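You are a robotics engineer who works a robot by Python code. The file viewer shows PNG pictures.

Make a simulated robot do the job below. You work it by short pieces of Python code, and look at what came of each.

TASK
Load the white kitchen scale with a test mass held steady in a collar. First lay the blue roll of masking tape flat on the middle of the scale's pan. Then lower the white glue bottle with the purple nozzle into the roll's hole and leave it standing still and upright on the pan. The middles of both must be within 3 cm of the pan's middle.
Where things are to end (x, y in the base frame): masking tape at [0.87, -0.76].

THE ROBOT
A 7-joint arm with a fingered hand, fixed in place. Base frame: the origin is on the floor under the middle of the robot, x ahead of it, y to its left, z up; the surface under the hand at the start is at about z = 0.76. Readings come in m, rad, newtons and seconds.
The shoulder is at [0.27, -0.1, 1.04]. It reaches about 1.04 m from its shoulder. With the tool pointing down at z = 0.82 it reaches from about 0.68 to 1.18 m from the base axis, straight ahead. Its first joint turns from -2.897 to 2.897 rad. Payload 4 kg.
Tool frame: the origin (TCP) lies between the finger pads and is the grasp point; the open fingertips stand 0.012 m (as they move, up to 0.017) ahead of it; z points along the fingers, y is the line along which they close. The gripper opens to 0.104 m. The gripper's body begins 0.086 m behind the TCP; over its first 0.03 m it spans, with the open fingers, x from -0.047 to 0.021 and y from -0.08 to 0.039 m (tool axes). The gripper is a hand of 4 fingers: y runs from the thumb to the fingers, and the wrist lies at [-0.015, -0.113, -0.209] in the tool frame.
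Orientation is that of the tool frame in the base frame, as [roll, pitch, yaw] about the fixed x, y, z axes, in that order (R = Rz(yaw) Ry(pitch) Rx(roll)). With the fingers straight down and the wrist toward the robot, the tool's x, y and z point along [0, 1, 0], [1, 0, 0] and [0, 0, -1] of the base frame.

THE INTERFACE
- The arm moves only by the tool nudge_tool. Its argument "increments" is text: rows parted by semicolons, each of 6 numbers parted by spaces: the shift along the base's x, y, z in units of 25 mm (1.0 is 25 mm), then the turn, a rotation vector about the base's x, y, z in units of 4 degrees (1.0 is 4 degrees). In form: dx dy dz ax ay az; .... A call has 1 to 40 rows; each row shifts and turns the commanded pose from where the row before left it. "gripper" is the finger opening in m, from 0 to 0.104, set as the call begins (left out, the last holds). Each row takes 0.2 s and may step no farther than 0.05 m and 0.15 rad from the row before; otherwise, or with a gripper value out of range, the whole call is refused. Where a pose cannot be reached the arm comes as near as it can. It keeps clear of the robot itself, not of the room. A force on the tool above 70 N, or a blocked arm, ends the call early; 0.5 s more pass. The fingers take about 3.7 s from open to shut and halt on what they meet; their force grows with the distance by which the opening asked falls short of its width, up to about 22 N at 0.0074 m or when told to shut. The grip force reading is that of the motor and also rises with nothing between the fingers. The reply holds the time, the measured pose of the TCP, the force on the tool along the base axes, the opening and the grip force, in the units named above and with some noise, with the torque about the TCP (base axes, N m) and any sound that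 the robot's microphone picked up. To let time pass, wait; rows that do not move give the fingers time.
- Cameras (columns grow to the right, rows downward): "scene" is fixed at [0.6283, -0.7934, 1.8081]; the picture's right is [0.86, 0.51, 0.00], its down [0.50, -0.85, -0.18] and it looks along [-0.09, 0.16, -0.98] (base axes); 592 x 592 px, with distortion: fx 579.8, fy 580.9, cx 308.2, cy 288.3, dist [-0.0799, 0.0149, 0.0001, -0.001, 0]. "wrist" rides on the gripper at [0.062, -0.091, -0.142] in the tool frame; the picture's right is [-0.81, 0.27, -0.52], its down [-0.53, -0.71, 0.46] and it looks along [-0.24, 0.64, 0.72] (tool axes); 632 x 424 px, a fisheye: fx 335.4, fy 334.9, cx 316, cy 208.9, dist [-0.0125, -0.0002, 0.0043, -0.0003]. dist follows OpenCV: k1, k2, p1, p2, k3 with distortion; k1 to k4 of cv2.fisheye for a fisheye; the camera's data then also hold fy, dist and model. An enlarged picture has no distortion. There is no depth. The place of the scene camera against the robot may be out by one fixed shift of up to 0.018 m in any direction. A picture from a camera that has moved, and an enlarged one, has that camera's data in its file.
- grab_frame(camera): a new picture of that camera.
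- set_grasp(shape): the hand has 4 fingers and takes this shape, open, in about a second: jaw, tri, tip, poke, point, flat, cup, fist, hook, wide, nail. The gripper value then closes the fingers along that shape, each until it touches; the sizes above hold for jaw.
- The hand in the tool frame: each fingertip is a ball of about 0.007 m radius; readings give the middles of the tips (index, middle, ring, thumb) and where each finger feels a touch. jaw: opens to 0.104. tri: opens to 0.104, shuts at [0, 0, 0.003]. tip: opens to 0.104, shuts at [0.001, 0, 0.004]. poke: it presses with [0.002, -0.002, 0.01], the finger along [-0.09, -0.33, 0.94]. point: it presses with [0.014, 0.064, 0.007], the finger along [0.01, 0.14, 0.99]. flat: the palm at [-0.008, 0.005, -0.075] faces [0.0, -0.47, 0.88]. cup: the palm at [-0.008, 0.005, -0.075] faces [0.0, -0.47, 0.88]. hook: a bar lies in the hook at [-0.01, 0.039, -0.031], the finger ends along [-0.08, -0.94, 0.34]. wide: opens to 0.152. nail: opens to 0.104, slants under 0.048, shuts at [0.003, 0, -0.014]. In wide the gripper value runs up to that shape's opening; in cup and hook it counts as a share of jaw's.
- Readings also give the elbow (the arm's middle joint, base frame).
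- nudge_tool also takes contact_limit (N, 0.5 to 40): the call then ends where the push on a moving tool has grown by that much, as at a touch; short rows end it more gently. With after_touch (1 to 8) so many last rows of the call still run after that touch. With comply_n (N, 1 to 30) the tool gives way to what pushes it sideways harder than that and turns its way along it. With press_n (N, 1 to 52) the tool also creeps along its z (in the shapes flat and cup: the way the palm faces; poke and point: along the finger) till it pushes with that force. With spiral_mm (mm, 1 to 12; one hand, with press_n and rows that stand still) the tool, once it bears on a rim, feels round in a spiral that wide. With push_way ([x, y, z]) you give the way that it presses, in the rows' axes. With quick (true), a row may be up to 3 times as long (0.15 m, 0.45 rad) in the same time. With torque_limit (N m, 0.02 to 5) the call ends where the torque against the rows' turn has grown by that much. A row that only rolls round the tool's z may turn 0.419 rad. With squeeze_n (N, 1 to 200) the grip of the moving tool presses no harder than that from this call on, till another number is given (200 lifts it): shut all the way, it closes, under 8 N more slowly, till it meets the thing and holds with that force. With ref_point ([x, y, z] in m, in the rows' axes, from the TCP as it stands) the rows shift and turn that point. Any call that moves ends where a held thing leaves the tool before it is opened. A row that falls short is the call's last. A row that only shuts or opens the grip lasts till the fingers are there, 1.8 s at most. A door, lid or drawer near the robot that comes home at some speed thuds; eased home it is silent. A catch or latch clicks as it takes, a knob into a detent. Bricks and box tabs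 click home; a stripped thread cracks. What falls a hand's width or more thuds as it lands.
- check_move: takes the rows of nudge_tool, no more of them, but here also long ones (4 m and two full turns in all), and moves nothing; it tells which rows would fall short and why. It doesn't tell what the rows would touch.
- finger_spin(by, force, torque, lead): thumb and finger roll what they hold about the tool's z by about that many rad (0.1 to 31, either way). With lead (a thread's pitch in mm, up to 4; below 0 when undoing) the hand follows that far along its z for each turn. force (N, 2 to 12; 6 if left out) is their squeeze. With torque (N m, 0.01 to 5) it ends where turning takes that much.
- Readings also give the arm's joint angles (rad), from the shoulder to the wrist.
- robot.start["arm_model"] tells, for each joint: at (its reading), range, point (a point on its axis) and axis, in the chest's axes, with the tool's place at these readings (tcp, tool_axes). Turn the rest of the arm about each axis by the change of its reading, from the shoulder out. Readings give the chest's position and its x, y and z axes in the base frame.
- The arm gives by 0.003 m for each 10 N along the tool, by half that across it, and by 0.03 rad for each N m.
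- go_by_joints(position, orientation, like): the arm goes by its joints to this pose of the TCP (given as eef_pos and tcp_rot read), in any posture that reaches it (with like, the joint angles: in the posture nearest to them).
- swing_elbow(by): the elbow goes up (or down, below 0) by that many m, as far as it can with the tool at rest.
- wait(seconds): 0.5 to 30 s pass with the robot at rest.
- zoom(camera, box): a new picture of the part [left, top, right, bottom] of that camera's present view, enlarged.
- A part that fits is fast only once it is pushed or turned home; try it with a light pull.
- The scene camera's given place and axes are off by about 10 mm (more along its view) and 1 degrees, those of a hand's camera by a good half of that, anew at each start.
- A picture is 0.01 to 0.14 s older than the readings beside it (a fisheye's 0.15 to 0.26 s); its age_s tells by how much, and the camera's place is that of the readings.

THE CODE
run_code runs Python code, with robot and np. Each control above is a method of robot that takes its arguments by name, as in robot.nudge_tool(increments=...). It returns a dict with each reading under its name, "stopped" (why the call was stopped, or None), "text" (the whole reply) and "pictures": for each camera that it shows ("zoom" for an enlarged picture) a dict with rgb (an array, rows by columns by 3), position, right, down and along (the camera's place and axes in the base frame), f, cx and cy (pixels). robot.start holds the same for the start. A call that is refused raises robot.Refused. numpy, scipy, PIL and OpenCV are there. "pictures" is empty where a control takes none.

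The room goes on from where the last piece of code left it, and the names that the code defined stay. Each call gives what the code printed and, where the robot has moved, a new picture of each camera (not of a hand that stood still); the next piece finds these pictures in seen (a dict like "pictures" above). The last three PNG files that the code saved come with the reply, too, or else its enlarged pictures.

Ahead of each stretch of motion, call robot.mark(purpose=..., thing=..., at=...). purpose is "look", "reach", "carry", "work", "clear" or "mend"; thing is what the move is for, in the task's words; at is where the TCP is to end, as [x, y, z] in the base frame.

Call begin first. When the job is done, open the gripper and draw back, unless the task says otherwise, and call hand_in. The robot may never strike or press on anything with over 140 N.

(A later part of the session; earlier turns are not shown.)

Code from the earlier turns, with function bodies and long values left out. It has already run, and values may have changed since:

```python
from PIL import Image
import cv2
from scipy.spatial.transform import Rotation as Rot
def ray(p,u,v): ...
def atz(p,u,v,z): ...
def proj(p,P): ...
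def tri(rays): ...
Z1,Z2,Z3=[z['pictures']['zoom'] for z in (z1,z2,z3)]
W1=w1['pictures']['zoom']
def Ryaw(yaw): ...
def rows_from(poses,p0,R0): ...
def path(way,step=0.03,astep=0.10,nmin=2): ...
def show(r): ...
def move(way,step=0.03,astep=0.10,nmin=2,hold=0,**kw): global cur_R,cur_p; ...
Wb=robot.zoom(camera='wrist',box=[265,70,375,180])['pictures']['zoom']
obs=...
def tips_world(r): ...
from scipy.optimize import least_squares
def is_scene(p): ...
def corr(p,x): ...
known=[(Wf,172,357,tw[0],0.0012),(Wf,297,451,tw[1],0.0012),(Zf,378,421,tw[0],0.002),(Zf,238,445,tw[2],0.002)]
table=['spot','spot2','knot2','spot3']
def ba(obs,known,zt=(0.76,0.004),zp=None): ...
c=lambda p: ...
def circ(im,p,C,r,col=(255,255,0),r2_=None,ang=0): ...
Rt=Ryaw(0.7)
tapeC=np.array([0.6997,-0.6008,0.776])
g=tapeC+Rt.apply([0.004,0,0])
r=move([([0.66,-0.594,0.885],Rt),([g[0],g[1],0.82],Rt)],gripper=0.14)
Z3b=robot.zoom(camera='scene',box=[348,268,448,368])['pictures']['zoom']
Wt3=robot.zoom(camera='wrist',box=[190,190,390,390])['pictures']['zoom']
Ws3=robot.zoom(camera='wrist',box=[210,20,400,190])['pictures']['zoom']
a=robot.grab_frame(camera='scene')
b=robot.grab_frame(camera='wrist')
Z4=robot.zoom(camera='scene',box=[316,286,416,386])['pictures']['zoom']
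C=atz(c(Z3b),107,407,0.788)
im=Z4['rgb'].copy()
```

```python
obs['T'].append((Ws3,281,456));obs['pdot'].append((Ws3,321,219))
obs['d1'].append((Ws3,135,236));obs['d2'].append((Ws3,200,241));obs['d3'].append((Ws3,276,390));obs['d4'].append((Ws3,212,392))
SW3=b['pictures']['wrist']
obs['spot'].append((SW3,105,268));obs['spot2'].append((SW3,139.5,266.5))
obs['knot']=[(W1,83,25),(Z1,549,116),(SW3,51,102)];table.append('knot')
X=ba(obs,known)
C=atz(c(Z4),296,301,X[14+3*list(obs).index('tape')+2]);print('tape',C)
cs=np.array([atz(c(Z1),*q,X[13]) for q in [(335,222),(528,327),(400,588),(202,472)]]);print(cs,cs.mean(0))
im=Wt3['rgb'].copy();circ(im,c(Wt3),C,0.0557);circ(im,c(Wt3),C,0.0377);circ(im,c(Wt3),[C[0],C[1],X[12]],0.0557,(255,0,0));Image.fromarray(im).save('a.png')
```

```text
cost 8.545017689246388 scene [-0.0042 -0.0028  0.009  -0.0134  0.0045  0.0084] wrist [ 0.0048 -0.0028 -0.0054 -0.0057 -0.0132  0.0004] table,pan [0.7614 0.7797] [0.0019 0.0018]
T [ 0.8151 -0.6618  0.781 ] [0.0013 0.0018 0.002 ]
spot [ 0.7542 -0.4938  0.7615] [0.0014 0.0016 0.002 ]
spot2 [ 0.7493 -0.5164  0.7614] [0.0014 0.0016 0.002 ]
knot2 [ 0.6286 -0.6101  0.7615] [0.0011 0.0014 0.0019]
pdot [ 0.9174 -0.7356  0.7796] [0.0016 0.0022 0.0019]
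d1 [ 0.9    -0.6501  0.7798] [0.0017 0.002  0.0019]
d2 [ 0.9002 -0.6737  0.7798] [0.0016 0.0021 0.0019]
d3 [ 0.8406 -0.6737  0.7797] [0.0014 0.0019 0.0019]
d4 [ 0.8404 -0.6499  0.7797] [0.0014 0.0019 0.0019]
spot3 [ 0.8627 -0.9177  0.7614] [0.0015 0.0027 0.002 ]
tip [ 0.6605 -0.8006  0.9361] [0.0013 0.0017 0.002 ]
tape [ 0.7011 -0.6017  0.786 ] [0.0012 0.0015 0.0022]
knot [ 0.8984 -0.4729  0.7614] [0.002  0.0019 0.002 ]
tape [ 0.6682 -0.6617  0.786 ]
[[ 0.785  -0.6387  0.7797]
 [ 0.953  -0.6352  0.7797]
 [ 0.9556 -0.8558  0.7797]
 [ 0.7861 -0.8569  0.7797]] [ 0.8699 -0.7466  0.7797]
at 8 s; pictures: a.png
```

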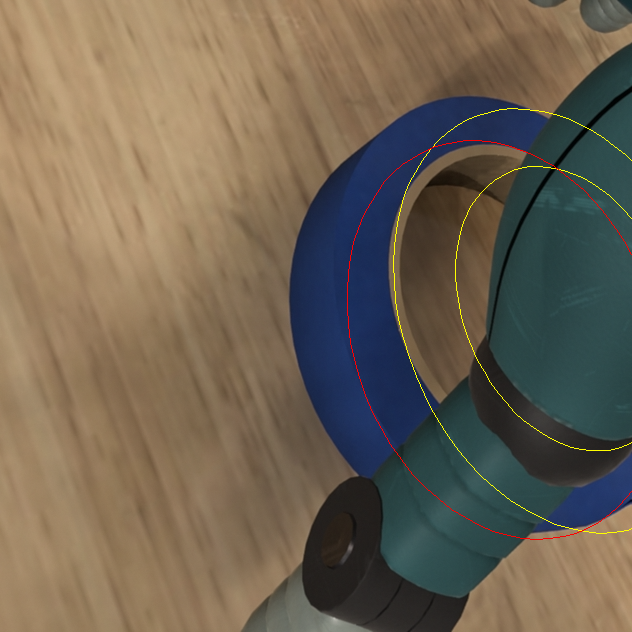

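```python
import time
time.sleep(0.5)
Wt4=robot.zoom(camera='wrist',box=[240,190,440,390])['pictures']['zoom']
Z4=robot.zoom(camera='scene',box=[316,286,416,386])['pictures']['zoom']
for n,p in (('a',Z4),('b',Wt4)):
    im=p['rgb'].copy();circ(im,c(p),C,0.0557);circ(im,c(p),C,0.0377);circ(im,c(p),[C[0],C[1],X[12]],0.0557,(255,0,0));Image.fromarray(im).save(n+'.png');print(p['age_s'])
```

```text
0.082
0.196
at 8 s; pictures: a.png, b.png
```

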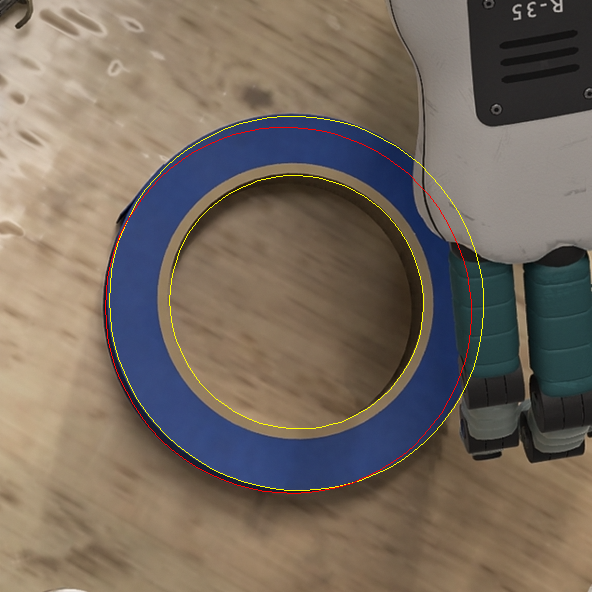

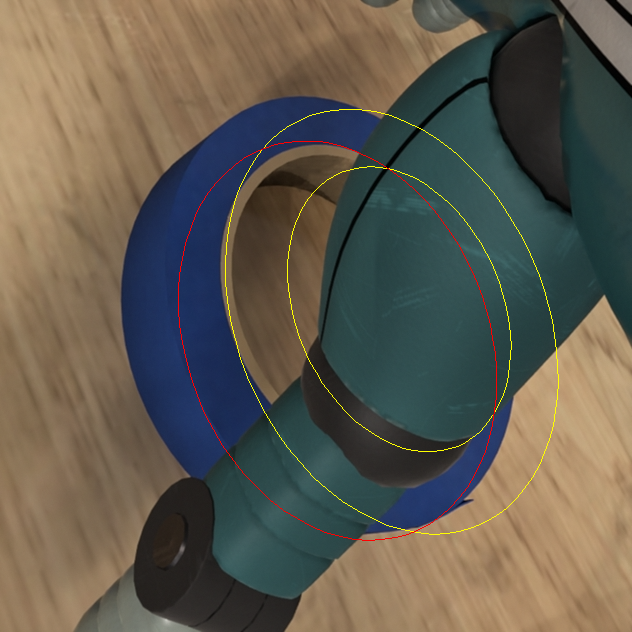

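```python
Rt=Ryaw(0.85)
g=np.array([C[0],C[1],0.7745])+Rt.apply([0.004,0,0]);print(g)
robot.mark(purpose='reach',thing='blue roll of masking tape',at=g.tolist())
r=move([([g[0],g[1],0.81],Rt)],step=0.025);r4=r
Wt4=robot.zoom(camera='wrist',box=[170,150,410,410])['pictures']['zoom']
Z4=robot.zoom(camera='scene',box=[306,286,426,406])['pictures']['zoom']
for n,p in (('a',Z4),('b',Wt4)):
    im=p['rgb'].copy();circ(im,c(p),C,0.0557);circ(im,c(p),C,0.0377);circ(im,c(p),[C[0],C[1],X[12]],0.0557,(255,0,0));Image.fromarray(im).save(n+'.png');print(p['age_s'])
```

```text
[ 0.6709 -0.6587  0.7745]
time: 9.2
eef_pos: [0.6698, -0.6574, 0.8099]
tcp_rot: [-3.141, 0.005, 0.849]
force: [0.3, 0.0, -0.7]
ft_torque: [-0.02, -0.01, -0.01]
finger_gap: 0.14
grasp_force: 0.1
shape: wide
fingertips: [[0.0055, 0.0773, -0.0096], [-0.0108, 0.0764, -0.008], [-0.0281, 0.0773, -0.012], [0.0009, -0.0778, -0.0092]]
joint angles: [1.241, 0.819, 0.312, 1.744, 0.674, -0.014, -1.052]
elbow: [0.3897, -0.4147, 1.3023]
joints allow a turn about the tool's z of: [0.524, -2.967]
chest position: [0.2713, -0.002, 1.0391]
chest axes: [[1.0, 0.0001, -0.0016], [-0.0001, 1.0, 0.0023], [0.0016, -0.0023, 1.0]]
0.077
0.191
at 9 s; pictures: scene, wrist, a.png, b.png
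```

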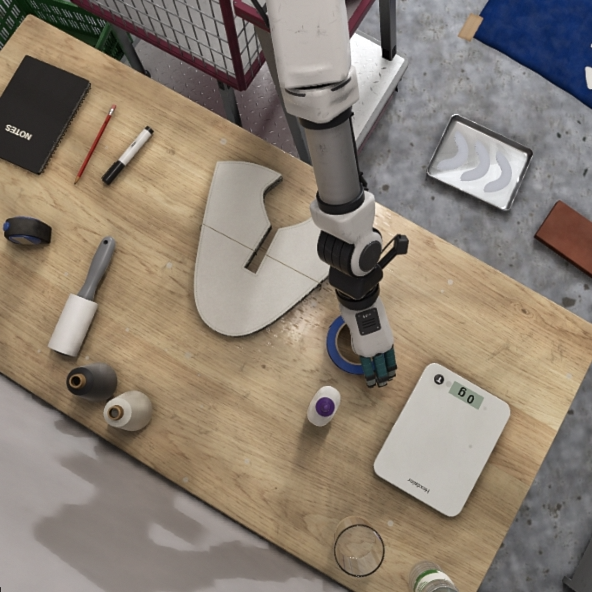

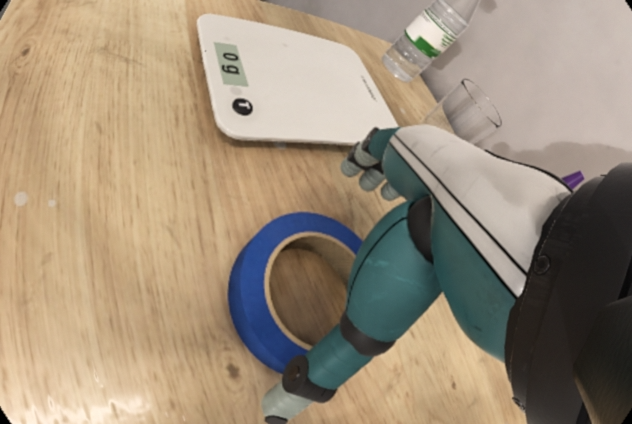

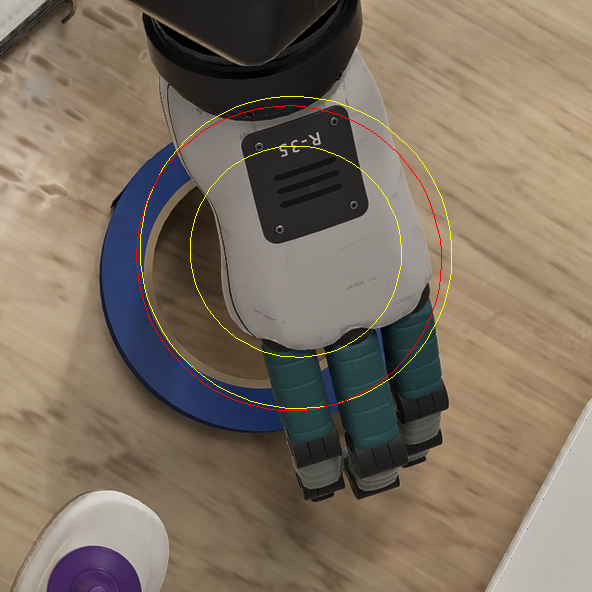

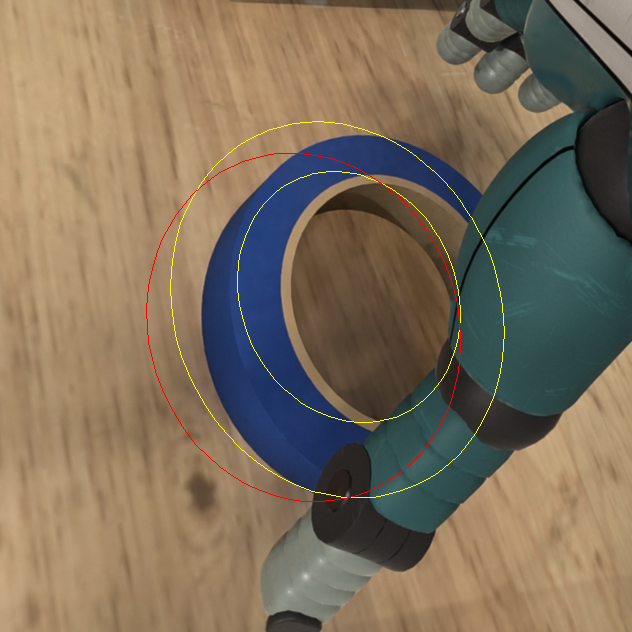

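```python
def fitc(p,pts,z,r):
    P=np.array([atz(c(p),*q,z)[:2] for q in pts])
    so=least_squares(lambda x:np.linalg.norm(P-x,axis=1)-r,C[:2]);return so.x,so.fun
print(fitc(Z4,[(189,191),(152,275),(180,345),(260,380)],0.786,0.0377))
print(fitc(Wt4,[(380,181),(320,207),(291,285),(312,365),(372,423),(440,205)],0.786,0.0377))
```

```text
(array([ 0.6604, -0.6756]), array([ 0.0002, -0.0002,  0.    ,  0.0002]))
(array([ 0.662 , -0.6761]), array([ 0.0008, -0.0001, -0.0003,  0.0002,  0.001 ,  0.0004]))
at 9 s; pictures: none, as the robot has not moved
```

```python
C=np.array([0.6612,-0.6758,0.786]);Rt=Ryaw(0.88)
g=np.array([C[0],C[1],0.7755])+Rt.apply([0.004,0,0]);print(g)
robot.mark(purpose='reach',thing='blue roll of masking tape',at=g.tolist())
r=move([([g[0]+0.001,g[1]+0.002,0.793],Rt),(g,Rt)],step=0.012,gripper=0.132)
Wt4=robot.zoom(camera='wrist',box=[170,120,430,410])['pictures']['zoom']
p=Wt4;im=p['rgb'].copy();circ(im,c(p),C,0.0557);circ(im,c(p),C,0.0377);Image.fromarray(im).save('a.png')
if not r['stopped']:
    r=robot.nudge_tool(increments='0 0 0 0 0 0',gripper=0.095,squeeze_n=14);print(r['text'])
```

```text
[ 0.6637 -0.6727  0.7755]
time: 10.6
eef_pos: [0.6615, -0.6723, 0.7767]
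tcp_rot: [-3.139, -0.003, 0.881]
force: [0.3, -0.1, -0.1]
ft_torque: [0.01, 0.01, 0.03]
finger_gap: 0.132
grasp_force: 0.0
shape: wide
fingertips: [[0.0064, 0.0726, -0.0054], [-0.0105, 0.0728, -0.0055], [-0.0283, 0.0734, -0.0096], [0.001, -0.0745, -0.0072]]
joint angles: [1.307, 0.909, 0.372, 1.696, 0.616, -0.026, -1.091]
elbow: [0.3775, -0.4416, 1.2709]
joints allow a turn about the tool's z of: [3.142, -2.443]
chest position: [0.2712, -0.0022, 1.0391]
chest axes: [[1.0, 0.0, -0.0016], [0.0, 1.0, 0.0024], [0.0016, -0.0024, 1.0]]
time: 12.1
eef_pos: [0.6629, -0.6728, 0.7775]
tcp_rot: [-3.141, 0.0, 0.88]
force: [0.4, -0.9, 3.0]
mean force: [-0.07, -0.17, 1.42]
ft_torque: [-0.03, -0.01, 0.02]
finger_gap: 0.0981
grasp_force: 10.2
shape: wide
fingertips: [[0.0056, 0.0611, 0.002], [-0.0112, 0.0574, 0.004], [-0.0279, 0.0535, 0.0002], [0.0003, -0.0633, -0.0002]]
touch: [[0.0071, 0.0534, -0.0066], [-0.011, 0.0517, 0.0046], [-0.0251, 0.0477, -0.0001], [0.0005, -0.0562, -0.0072]]
joint angles: [1.311, 0.908, 0.377, 1.696, 0.614, -0.028, -1.091]
elbow: [0.3748, -0.4435, 1.2711]
joints allow a turn about the tool's z of: [3.142, -2.443]
chest position: [0.2712, -0.002, 1.0391]
chest axes: [[1.0, 0.0, -0.0015], [0.0, 1.0, 0.0023], [0.0015, -0.0023, 1.0]]
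at 12 s; pictures: scene, wrist, a.png
```

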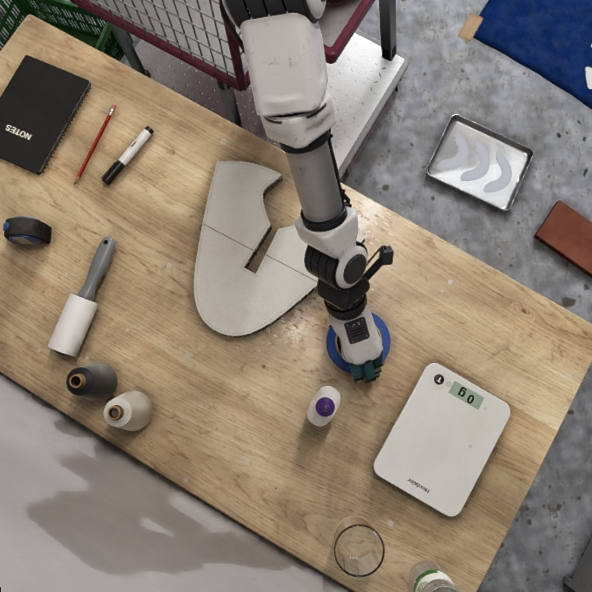

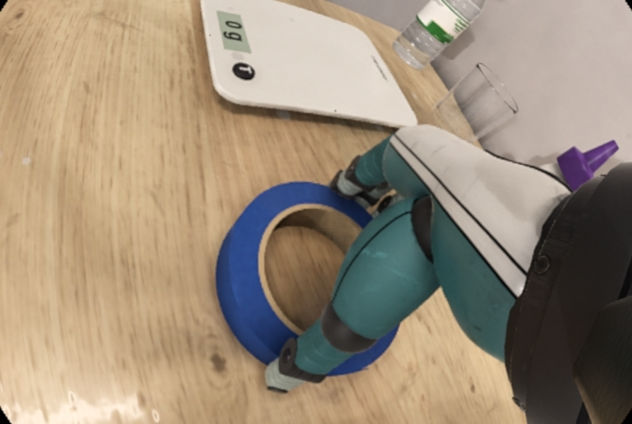

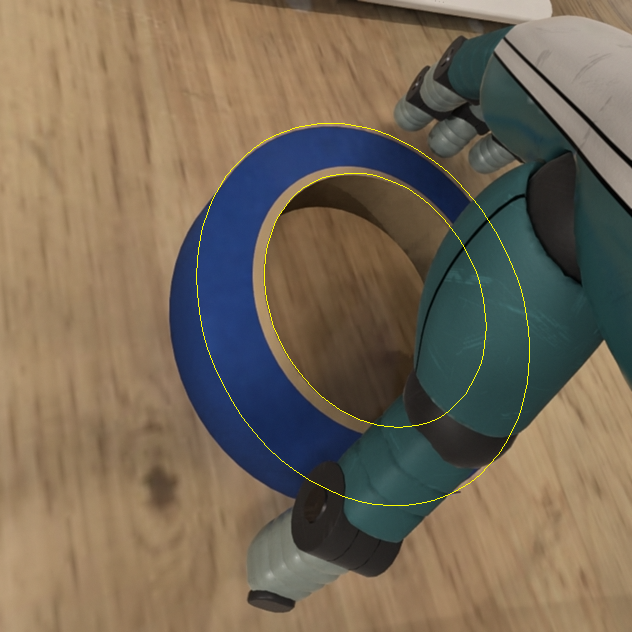

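```python
robot.mark(purpose='carry',thing='blue roll of masking tape',at=[0.873,-0.757,0.795])
r=move([([g[0],g[1],0.795],Rt),([g[0]+0.012,g[1]-0.002,0.82],Rt)],step=0.012);r5=r
Wt5=robot.zoom(camera='wrist',box=[170,120,430,410])['pictures']['zoom']
Rm=Rot.from_euler('xyz',r['tcp_rot']);Ch=np.array(r['eef_pos'])+Rm.apply([-0.003,-0.001,-0.0085])
p=Wt5;im=p['rgb'].copy();circ(im,c(p),Ch,0.0557);circ(im,c(p),Ch,0.0377);Image.fromarray(im).save('a.png')
```

```text
time: 13.6
eef_pos: [0.675, -0.673, 0.8222]
tcp_rot: [-3.14, -0.001, 0.88]
force: [-0.5, 0.7, -0.2]
ft_torque: [-0.01, 0.0, 0.0]
finger_gap: 0.1033
grasp_force: 14.0
shape: wide
fingertips: [[0.0055, 0.0606, 0.002], [-0.0106, 0.056, 0.0039], [-0.0267, 0.0525, 0.0], [0.0003, -0.0642, -0.0001]]
touch: [[0.0056, 0.0519, -0.0054], [-0.0106, 0.0511, 0.0043], [-0.0241, 0.0475, 0.0006], [-0.0007, -0.0574, -0.0075]]
joint angles: [1.215, 0.82, 0.264, 1.676, 0.644, 0.075, -1.028]
elbow: [0.3961, -0.4128, 1.2999]
joints allow a turn about the tool's z of: [2.967, -2.269]
chest position: [0.2713, -0.0021, 1.0391]
chest axes: [[1.0, -0.0001, -0.0016], [0.0001, 1.0, 0.0023], [0.0016, -0.0023, 1.0]]
at 14 s; pictures: scene, wrist, a.png
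```

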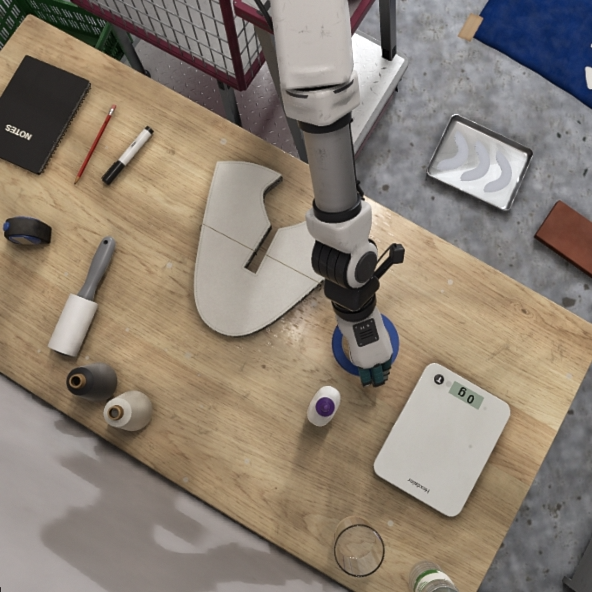

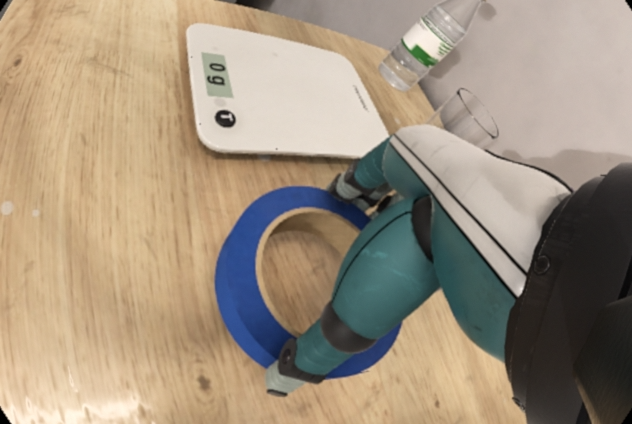

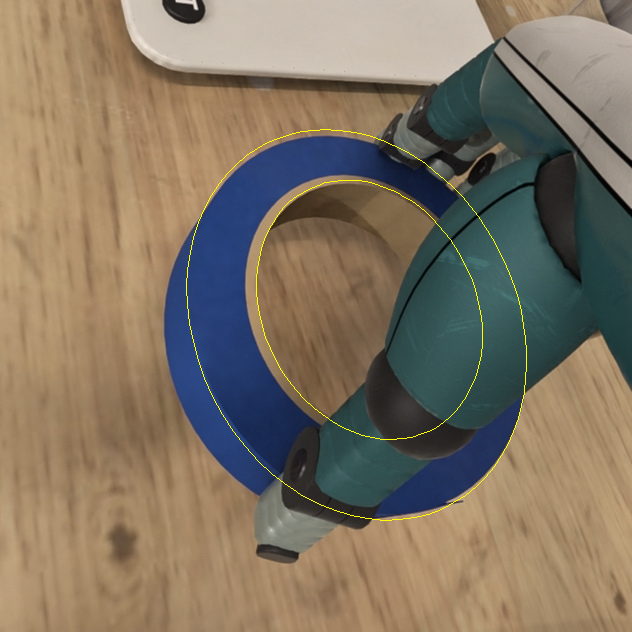

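```python
Rp=Ryaw(0.8)
t=np.array([0.870,-0.758,0.795])+Rp.apply([0.003,0.002,0]);print(t)
robot.mark(purpose='carry',thing='blue roll of masking tape',at=t.tolist())
r=move([([0.76,-0.70,0.84],Ryaw(0.84)),([t[0]-0.008,t[1]+0.004,0.825],Rp),([t[0],t[1],0.804],Rp)],step=0.025)
if not r['stopped']:
    r=move([([t[0],t[1],0.792],Rp)],step=0.003,contact_limit=2.5)
```

```text
[ 0.8735 -0.7572  0.795 ]
time: 16.4
eef_pos: [0.8727, -0.7558, 0.8065]
tcp_rot: [3.138, 0.005, 0.805]
force: [0.3, -0.4, -0.9]
ft_torque: [0.01, 0.0, 0.0]
finger_gap: 0.1036
grasp_force: 14.4
shape: wide
fingertips: [[0.0055, 0.0606, 0.002], [-0.0106, 0.056, 0.0039], [-0.0283, 0.0517, 0.0], [0.0003, -0.0642, -0.0001]]
touch: [[0.007, 0.0516, -0.0055], [-0.0111, 0.0506, 0.0039], [-0.0256, 0.0483, -0.0007], [-0.0001, -0.057, -0.0069]]
joint angles: [0.731, 1.276, -0.372, 0.735, 0.644, 0.555, -0.41]
elbow: [0.571, -0.3904, 1.1299]
joints allow a turn about the tool's z of: [0.873, -0.349]
chest position: [0.2716, -0.0022, 1.039]
chest axes: [[1.0, 0.0001, -0.0019], [-0.0001, 1.0, 0.0024], [0.0019, -0.0024, 1.0]]
time: 18.1
eef_pos: [0.8723, -0.7562, 0.7973]
tcp_rot: [3.138, 0.005, 0.805]
force: [-0.4, 0.7, -0.4]
ft_torque: [0.02, -0.02, 0.03]
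finger_gap: 0.1037
grasp_force: 14.1
shape: wide
fingertips: [[0.0055, 0.0606, 0.002], [-0.0109, 0.0572, 0.0051], [-0.0279, 0.0531, -0.0004], [0.0003, -0.0642, -0.0001]]
touch: [[0.0068, 0.0522, -0.0062], [-0.0105, 0.0513, 0.0049], [-0.0252, 0.0481, -0.001], [-0.0002, -0.0569, -0.0061]]
joint angles: [0.737, 1.288, -0.365, 0.731, 0.646, 0.545, -0.414]
elbow: [0.5703, -0.3903, 1.1215]
joints allow a turn about the tool's z of: [0.873, -0.349]
chest position: [0.2716, -0.0022, 1.039]
chest axes: [[1.0, 0.0, -0.0019], [0.0, 1.0, 0.0024], [0.0019, -0.0024, 1.0]]
stopped in row 6: the force on the tool changed by as much as was asked; the commanded pose now lies on the row's line, as far along as the tool got
at 18 s; pictures: scene, wrist
```

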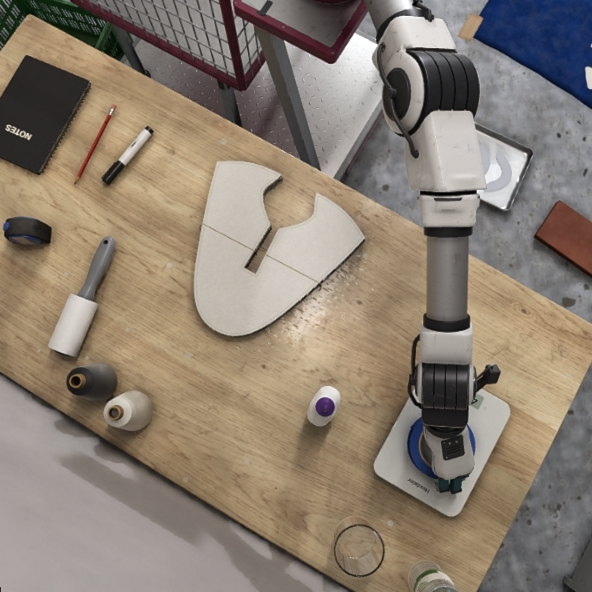

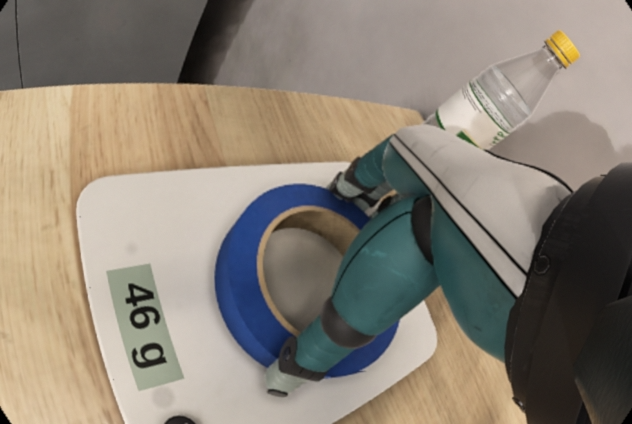

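```python
robot.mark(purpose='clear',thing='blue roll of masking tape',at=[0.86,-0.758,0.87])
r=robot.nudge_tool(increments='0 0 0 0 0 0',gripper=0.132);print(r['text'])
cur_R=Rp;cur_p=np.array([t[0],t[1],0.796])
r=move([([t[0],t[1],0.825],Rp),([0.86,-0.758,0.87],Rp)],step=0.022);r6=r
print(robot.check_move(increments=rows_from([([0.662,-0.799,0.97],Rp),([0.662,-0.799,0.905],Rp),([0.7,-0.79,0.98],Rp),([0.872,-0.757,0.98],Rp),([0.872,-0.757,0.92],Rp)],cur_p,cur_R))['text'])
```

```text
time: 19.3
eef_pos: [0.8705, -0.758, 0.7965]
tcp_rot: [3.138, 0.005, 0.805]
force: [0.3, 0.1, 0.8]
mean force: [0.11, -0.21, -0.26]
ft_torque: [0.01, 0.0, 0.0]
finger_gap: 0.1308
grasp_force: 0.0
shape: wide
fingertips: [[0.0063, 0.0727, -0.0058], [-0.011, 0.0736, -0.0048], [-0.0283, 0.0726, -0.0089], [-0.0002, -0.0737, -0.0061]]
joint angles: [0.737, 1.285, -0.363, 0.737, 0.646, 0.541, -0.417]
elbow: [0.569, -0.3903, 1.1218]
joints allow a turn about the tool's z of: [0.873, -0.349]
chest position: [0.2716, -0.0021, 1.039]
chest axes: [[1.0, 0.0, -0.0019], [0.0, 1.0, 0.0024], [0.0019, -0.0024, 1.0]]
time: 21.2
eef_pos: [0.8582, -0.7571, 0.8714]
tcp_rot: [3.138, 0.005, 0.805]
force: [-0.2, 0.5, 0.1]
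ft_torque: [-0.01, 0.0, -0.03]
finger_gap: 0.1312
grasp_force: 0.0
shape: wide
fingertips: [[0.0059, 0.0718, -0.0052], [-0.011, 0.0736, -0.0048], [-0.0274, 0.0729, -0.0091], [-0.0002, -0.0737, -0.0061]]
joint angles: [0.735, 1.161, -0.37, 0.801, 0.62, 0.606, -0.417]
elbow: [0.5617, -0.3823, 1.1747]
joints allow a turn about the tool's z of: [0.873, -0.524]
chest position: [0.2715, -0.0021, 1.039]
chest axes: [[1.0, 0.0, -0.0019], [0.0, 1.0, 0.0023], [0.0019, -0.0023, 1.0]]
every row is in reach
fingertips at the last pose, as now bent (base frame): [[0.926, -0.802, 0.927], [0.915, -0.815, 0.926], [0.903, -0.827, 0.93], [0.817, -0.705, 0.927]]
at 21 s; pictures: scene, wrist
```

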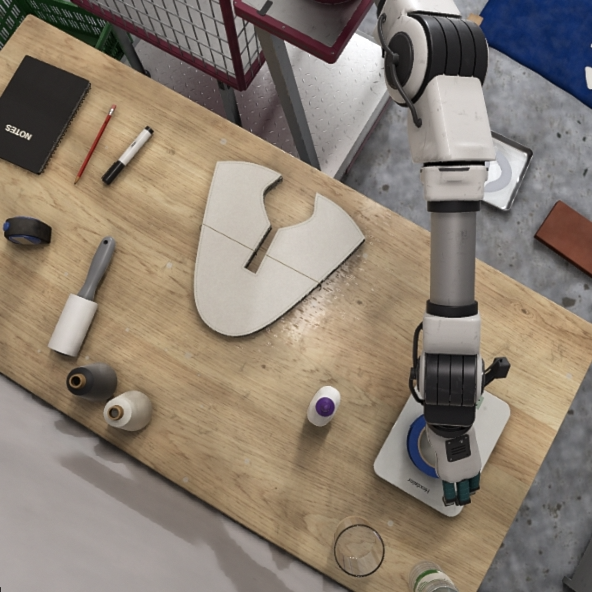

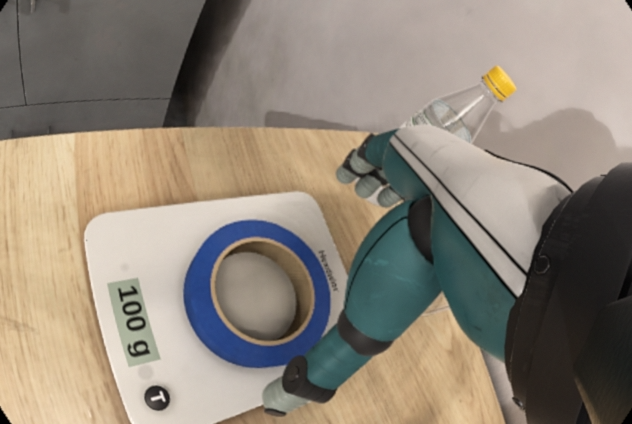

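```python
SW6=seen['wrist']
Wt6=robot.zoom(camera='wrist',box=[170,205,350,385])['pictures']['zoom']
B=np.array([0.6605,-0.8006]);Rb=Ryaw(0.75)
gb=np.array([B[0],B[1],0.905])+Rb.apply([0.002,0,0]);print(gb)
robot.mark(purpose='reach',thing='white glue bottle with the purple nozzle',at=gb.tolist())
r=robot.set_grasp(shape='tri');print(r['text'])
r=move([([0.78,-0.776,0.955],Ryaw(0.78)),([0.70,-0.792,0.972],Rb),([gb[0],gb[1],0.958],Rb)],step=0.03,gripper=0.065);r7=r
Wb7=robot.zoom(camera='wrist',box=[200,190,400,390])['pictures']['zoom']
Z7=robot.zoom(camera='scene',box=[362,360,522,520])['pictures']['zoom']
```

```text
[ 0.662  -0.7992  0.905 ]
time: 22.1
eef_pos: [0.8582, -0.7571, 0.8713]
tcp_rot: [3.138, 0.005, 0.805]
force: [-0.5, -0.5, 0.2]
ft_torque: [-0.01, 0.01, -0.01]
finger_gap: 0.0963
grasp_force: 0.0
shape: tri
fingertips: [[0.0088, 0.0565, 0.0029], [-0.0091, 0.0605, 0.0038], [-0.0248, -0.0072, -0.0503], [0.0022, -0.0599, 0.002]]
joint angles: [0.735, 1.161, -0.37, 0.803, 0.62, 0.604, -0.417]
elbow: [0.5617, -0.3823, 1.1747]
chest position: [0.2715, -0.0021, 1.039]
chest axes: [[1.0, 0.0, -0.0019], [0.0, 1.0, 0.0023], [0.0019, -0.0023, 1.0]]
time: 24.8
eef_pos: [0.6593, -0.7994, 0.9589]
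tcp_rot: [-3.14, 0.0, 0.753]
force: [-0.7, 0.1, -0.6]
ft_torque: [-0.02, 0.02, 0.0]
finger_gap: 0.0664
grasp_force: 0.0
shape: tri
fingertips: [[0.0093, 0.0388, 0.0043], [-0.0086, 0.0403, 0.0035], [-0.0251, -0.0067, -0.0548], [0.0005, -0.0392, 0.0037]]
joint angles: [0.983, 0.829, -0.262, 1.211, 0.696, 0.578, -0.77]
elbow: [0.4513, -0.3881, 1.2977]
joints allow a turn about the tool's z of: [1.745, -1.047]
chest position: [0.2713, -0.0022, 1.0391]
chest axes: [[1.0, 0.0001, -0.0016], [-0.0001, 1.0, 0.0025], [0.0016, -0.0024, 1.0]]
at 25 s; pictures: scene, wrist, 048_zoom.png, 051_zoom.png, 052_zoom.png
```

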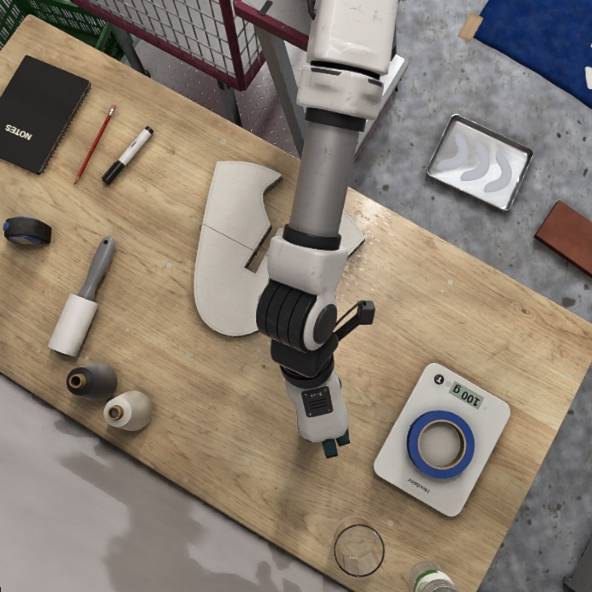

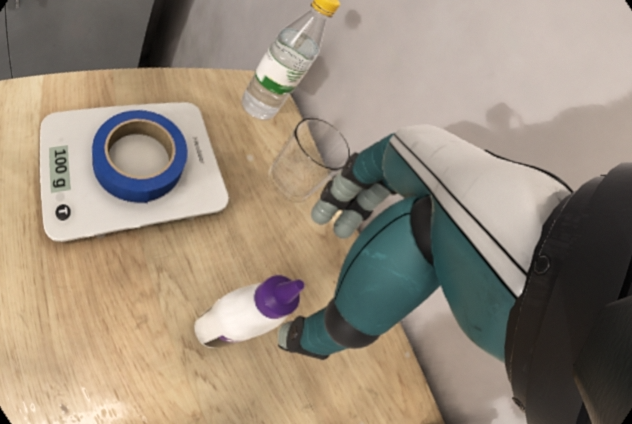

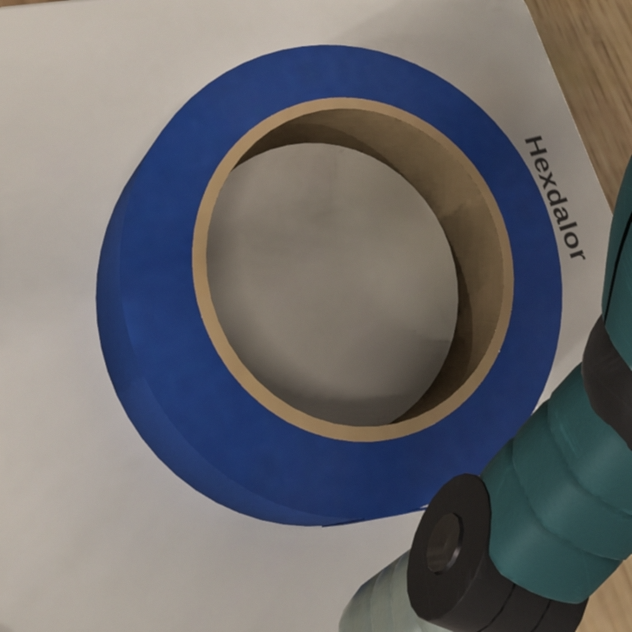

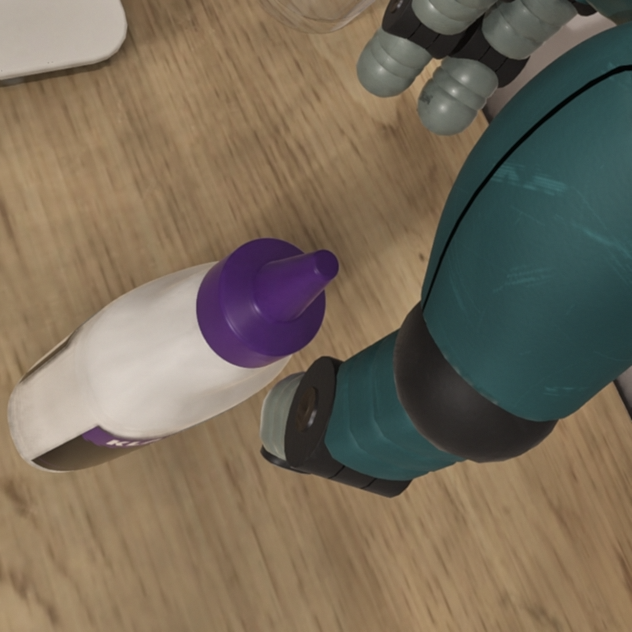

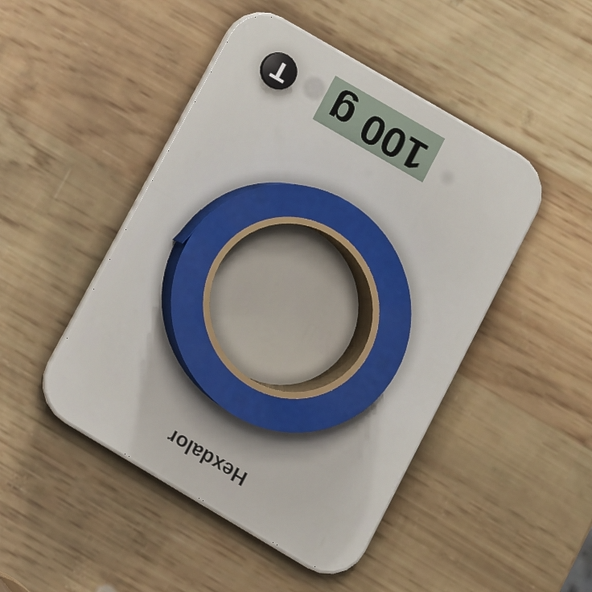

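```python
print('tape scene',atz(c(Z7),291,307.5,0.804))
print('tape wrist',fitc(Wt6,[(345,109),(235,166),(206,255),(245,365),(360,427),(460,385),(502,275),(450,153)],0.804,0.0377))
print('tip',tri([ray(c(Wb7),326,264),ray(c(Z2),306,279),ray(c(Wb),524,105)]))
Wb7b=robot.zoom(camera='wrist',box=[180,190,380,390])['pictures']['zoom']
p=Wb7b;im=p['rgb'].copy()
circ(im,c(p),[*B,0.909],0.0146);circ(im,c(p),[*B,0.893],0.0146,(255,0,0));circ(im,c(p),[*B,0.936],0.003)
circ(im,c(p),[*B,0.7614],0.021,(0,255,0),0.033,np.radians(3));circ(im,c(p),[*B,0.86],0.021,(0,255,0),0.033,np.radians(3))
for P in tips_world(r7): cv2.circle(im,tuple(int(k) for k in proj(c(p),P)),3,(255,0,0),-1)
Image.fromarray(im).save('a.png')
```

```text
tape scene [ 0.8666 -0.7582  0.804 ]
tape wrist (array([ 0.868 , -0.7588]), array([-0.0001, -0.0002, -0.    , -0.0002,  0.0002, -0.0003, -0.0003,
        0.0001]))
tip (array([ 0.6599, -0.8007,  0.9365]), [np.float64(0.00112862648049261), np.float64(0.0006290356730946379), np.float64(0.0005906935779295189)])
at 25 s; pictures: a.png
```

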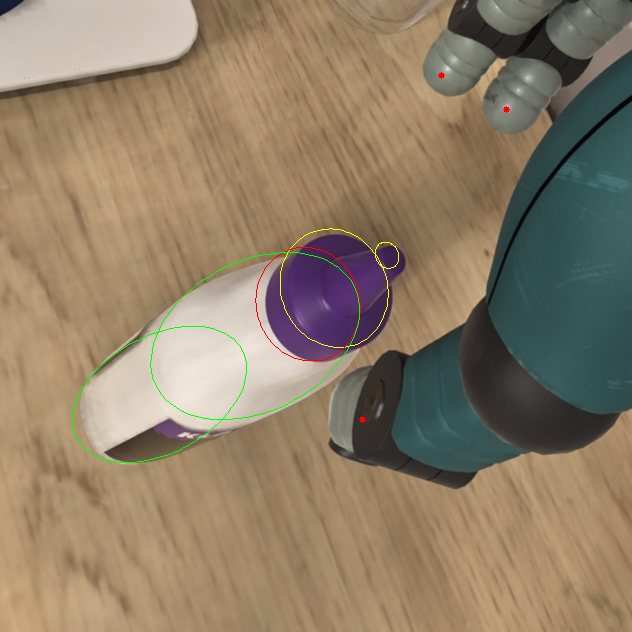

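```python
cur_p=np.array([0.6600,-0.7992,0.9587])
gb=np.array([0.6596,-0.8007,0.9058])
robot.mark(purpose='reach',thing='white glue bottle with the purple nozzle',at=gb.tolist())
r=move([(gb,Rb)],step=0.015,gripper=0.046);r8=r
Wb8=robot.zoom(camera='wrist',box=[200,170,400,370])['pictures']['zoom']
p=Wb8;im=p['rgb'].copy();B=gb[:2]
circ(im,c(p),[*B,0.910],0.0146);circ(im,c(p),[*B,0.895],0.0146,(255,0,0));circ(im,c(p),[*B,0.936],0.003)
for P in tips_world(r8): cv2.circle(im,tuple(int(k) for k in proj(c(p),P)),3,(255,0,0),-1)
Image.fromarray(im).save('a.png');print(tips_world(r8))
```

```text
time: 26.3
eef_pos: [0.6589, -0.8001, 0.9065]
tcp_rot: [-3.14, 0.0, 0.753]
force: [-0.8, 0.3, -0.8]
ft_torque: [0.0, 0.0, -0.03]
finger_gap: 0.046
grasp_force: 0.0
shape: tri
fingertips: [[0.0093, 0.0303, 0.0042], [-0.0092, 0.0295, 0.0032], [-0.0251, -0.0067, -0.0548], [-0.0001, -0.0316, 0.0035]]
joint angles: [1.012, 0.883, -0.201, 1.248, 0.73, 0.485, -0.834]
elbow: [0.4472, -0.4026, 1.2794]
joints allow a turn about the tool's z of: [1.745, -1.047]
chest position: [0.2713, -0.0022, 1.0391]
chest axes: [[1.0, 0.0, -0.0016], [0.0, 1.0, 0.0024], [0.0016, -0.0024, 1.0]]
[[ 0.6864 -0.8158  0.9023]
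 [ 0.6724 -0.8279  0.9033]
 [ 0.6361 -0.8124  0.9613]
 [ 0.6372 -0.7771  0.9031]]
at 26 s; pictures: scene, wrist, a.png
```

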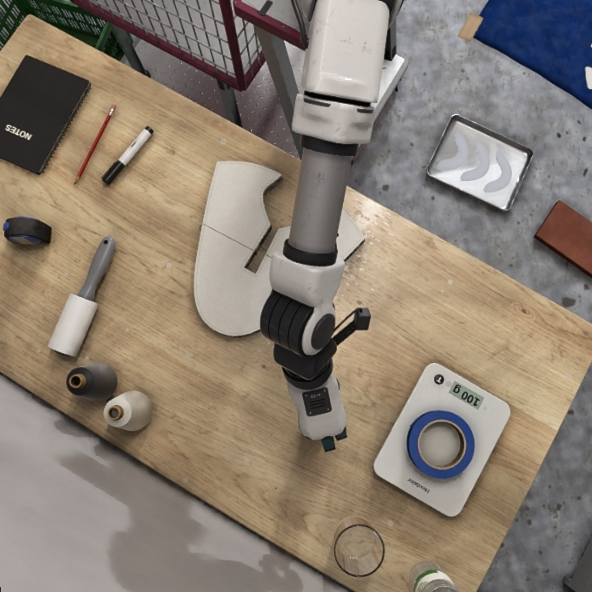

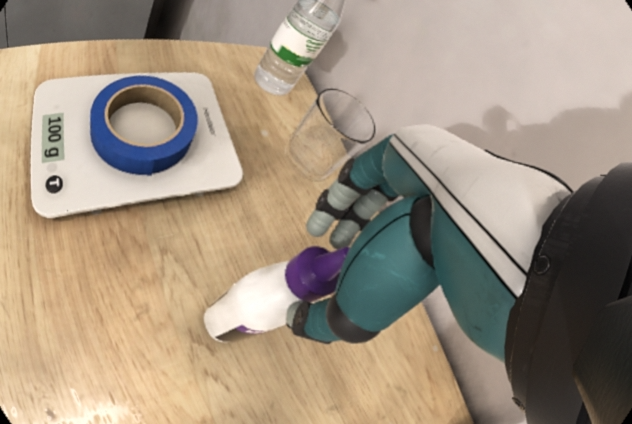

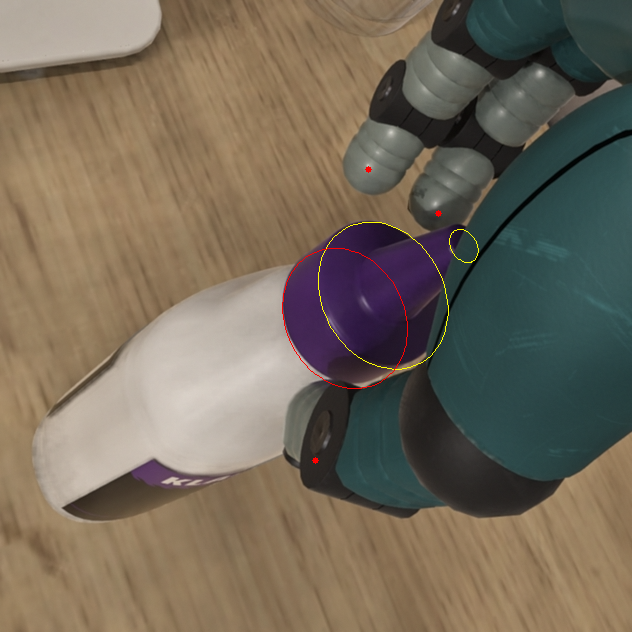

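```python
r=robot.nudge_tool(increments='0 0 0 0 0 0; 0 0 0 0 0 0',gripper=0.012,squeeze_n=18);print(r['text']);r9=r
Wb9=robot.zoom(camera='wrist',box=[180,170,380,370])['pictures']['zoom']
```

```text
time: 27.8
eef_pos: [0.6591, -0.8002, 0.9066]
tcp_rot: [-3.14, 0.002, 0.753]
force: [-0.5, -0.2, 0.0]
mean force: [0.2, -0.08, 0.02]
ft_torque: [-0.02, 0.02, 0.01]
finger_gap: 0.0219
grasp_force: 14.4
shape: tri
fingertips: [[0.0091, 0.0172, 0.0036], [-0.0097, 0.0179, 0.0037], [-0.0249, -0.0067, -0.0611], [0.0008, -0.0177, 0.0032]]
touch: [[0.0063, 0.0142, 0.0043], [-0.0064, 0.0147, 0.0038], -, [-0.0001, -0.0138, 0.0033]]
joint angles: [1.012, 0.883, -0.201, 1.246, 0.73, 0.483, -0.834]
elbow: [0.4472, -0.4026, 1.2794]
joints allow a turn about the tool's z of: [1.745, -1.047]
chest position: [0.2713, -0.0022, 1.0391]
chest axes: [[1.0, 0.0, -0.0016], [0.0, 1.0, 0.0024], [0.0016, -0.0024, 1.0]]
at 28 s; pictures: scene, wrist, 059_zoom.png
```

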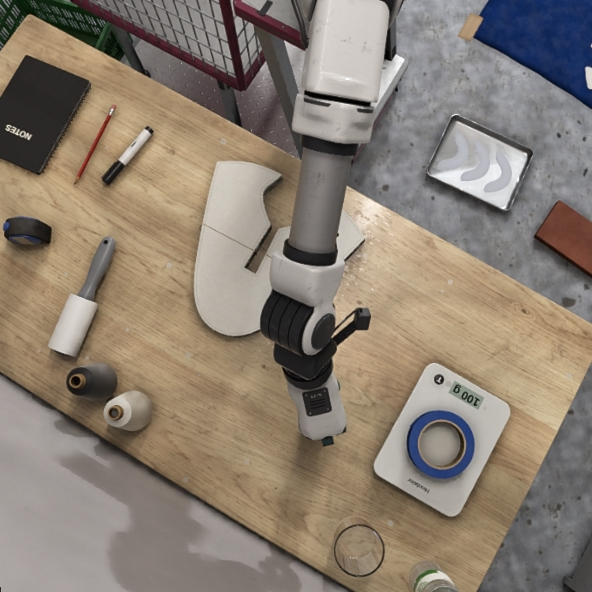

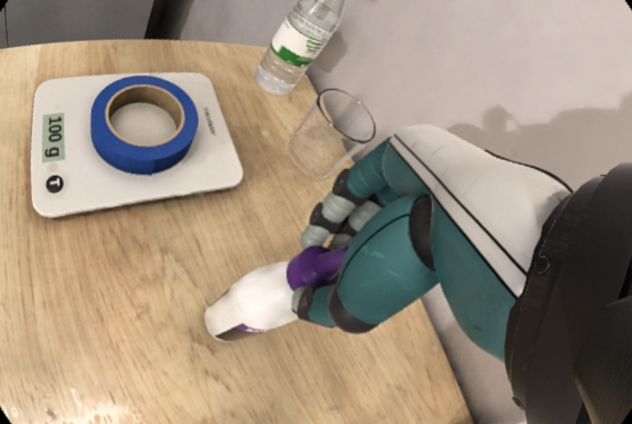

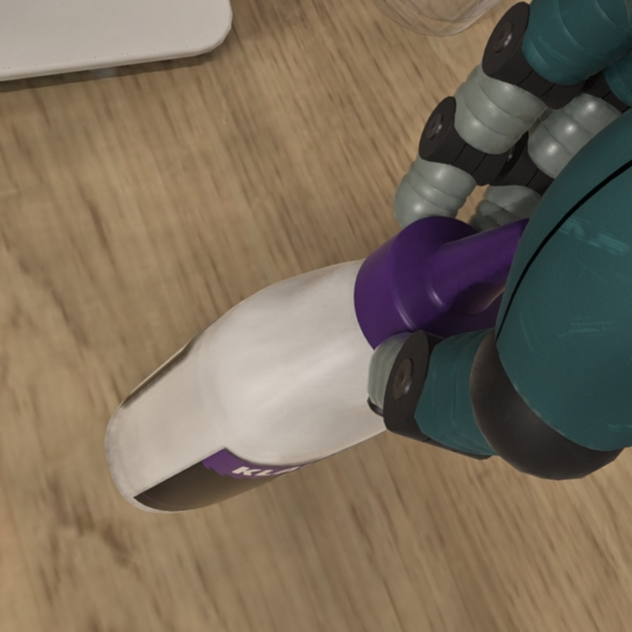

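```python
H=np.array([0.8676,-0.7586])
robot.mark(purpose='carry',thing='white glue bottle with the purple nozzle',at=[H[0],H[1],0.925])
r=move([([gb[0],gb[1],0.92],Rb),([gb[0]+0.005,gb[1]+0.001,0.94],Rb)],step=0.008);r10=r
Wb10=robot.zoom(camera='wrist',box=[180,170,380,370])['pictures']['zoom']
```

```text
time: 29.3
eef_pos: [0.6646, -0.7994, 0.9399]
tcp_rot: [-3.139, 0.002, 0.749]
force: [0.1, 0.3, -2.3]
ft_torque: [0.01, 0.02, -0.01]
finger_gap: 0.0206
grasp_force: 18.1
shape: tri
fingertips: [[0.0091, 0.0172, 0.0036], [-0.0087, 0.0188, 0.0042], [-0.0249, -0.0049, -0.0663], [0.0008, -0.0177, 0.0032]]
touch: [[0.0061, 0.0144, 0.0045], [-0.0067, 0.0138, 0.0038], -, [0.0009, -0.014, 0.003]]
joint angles: [0.986, 0.852, -0.241, 1.216, 0.696, 0.546, -0.775]
elbow: [0.4524, -0.391, 1.2911]
joints allow a turn about the tool's z of: [1.745, -1.047]
chest position: [0.2714, -0.0023, 1.0391]
chest axes: [[1.0, 0.0, -0.0017], [0.0, 1.0, 0.0025], [0.0017, -0.0025, 1.0]]
at 29 s; pictures: scene, wrist, 062_zoom.png
```

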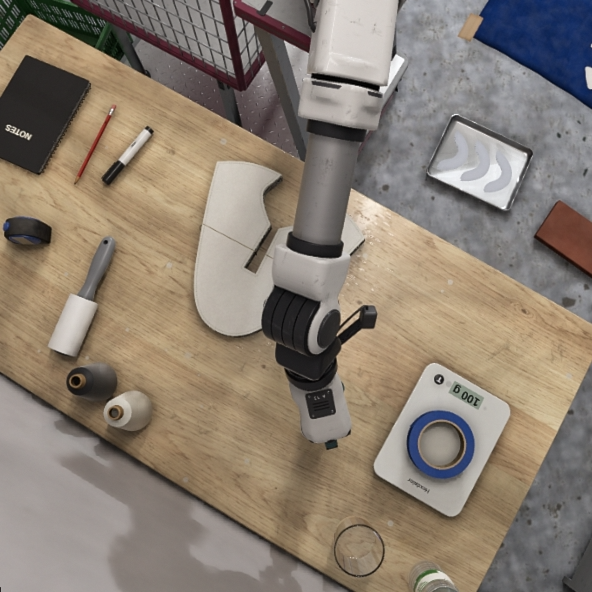

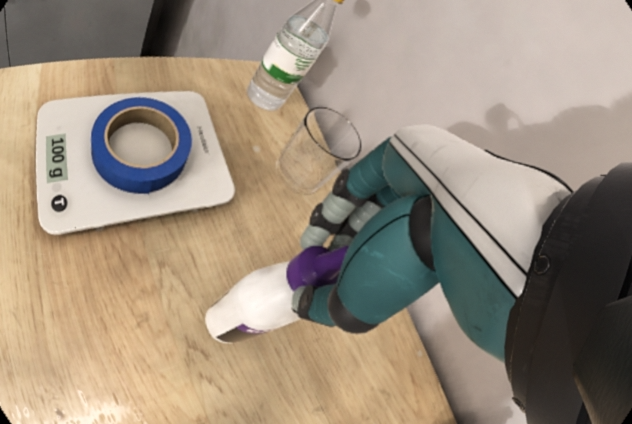

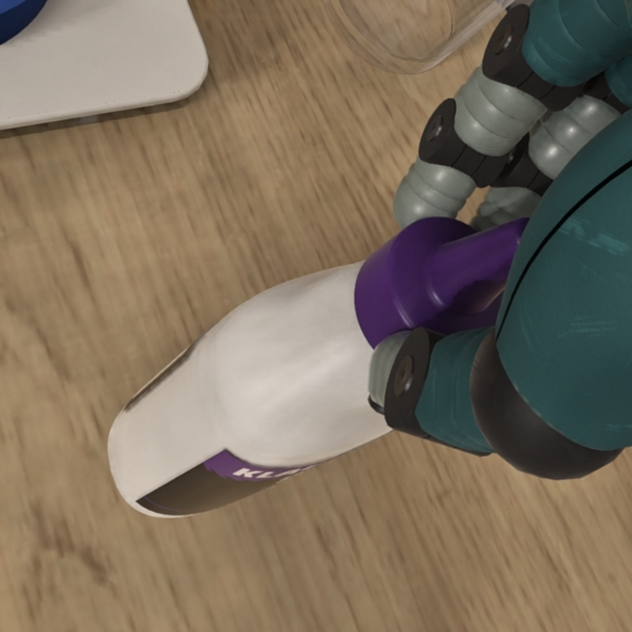

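```python
r=move([([0.75,-0.782,0.975],Rb),([0.84,-0.764,0.975],Rb),([H[0]+0.001,H[1],0.960],Rb)],step=0.02,hold=1);r11=r
Wb11=robot.zoom(camera='wrist',box=[160,240,310,390])['pictures']['zoom']
Wb11b=robot.zoom(camera='wrist',box=[180,170,380,370])['pictures']['zoom']
Z11=robot.zoom(camera='scene',box=[392,395,492,495])['pictures']['zoom']
```

```text
time: 32.8
eef_pos: [0.868, -0.7581, 0.9592]
tcp_rot: [3.141, 0.001, 0.753]
force: [-0.7, -0.6, -2.4]
ft_torque: [0.01, -0.01, 0.01]
finger_gap: 0.0206
grasp_force: 18.0
shape: tri
fingertips: [[0.0091, 0.0172, 0.0036], [-0.0087, 0.0188, 0.0042], [-0.0249, -0.0049, -0.0663], [-0.0004, -0.0186, 0.0028]]
touch: [[0.0057, 0.013, 0.0032], [-0.008, 0.0141, 0.0028], -, [-0.0016, -0.0143, 0.0026]]
joint angles: [0.724, 1.124, -0.442, 0.648, 0.543, 0.787, -0.236]
elbow: [0.5564, -0.3781, 1.1922]
joints allow a turn about the tool's z of: [0.698, -0.349]
chest position: [0.2716, -0.0022, 1.039]
chest axes: [[1.0, 0.0001, -0.002], [-0.0001, 1.0, 0.0024], [0.002, -0.0024, 1.0]]
at 33 s; pictures: scene, wrist, 065_zoom.png, 066_zoom.png, 067_zoom.png
```

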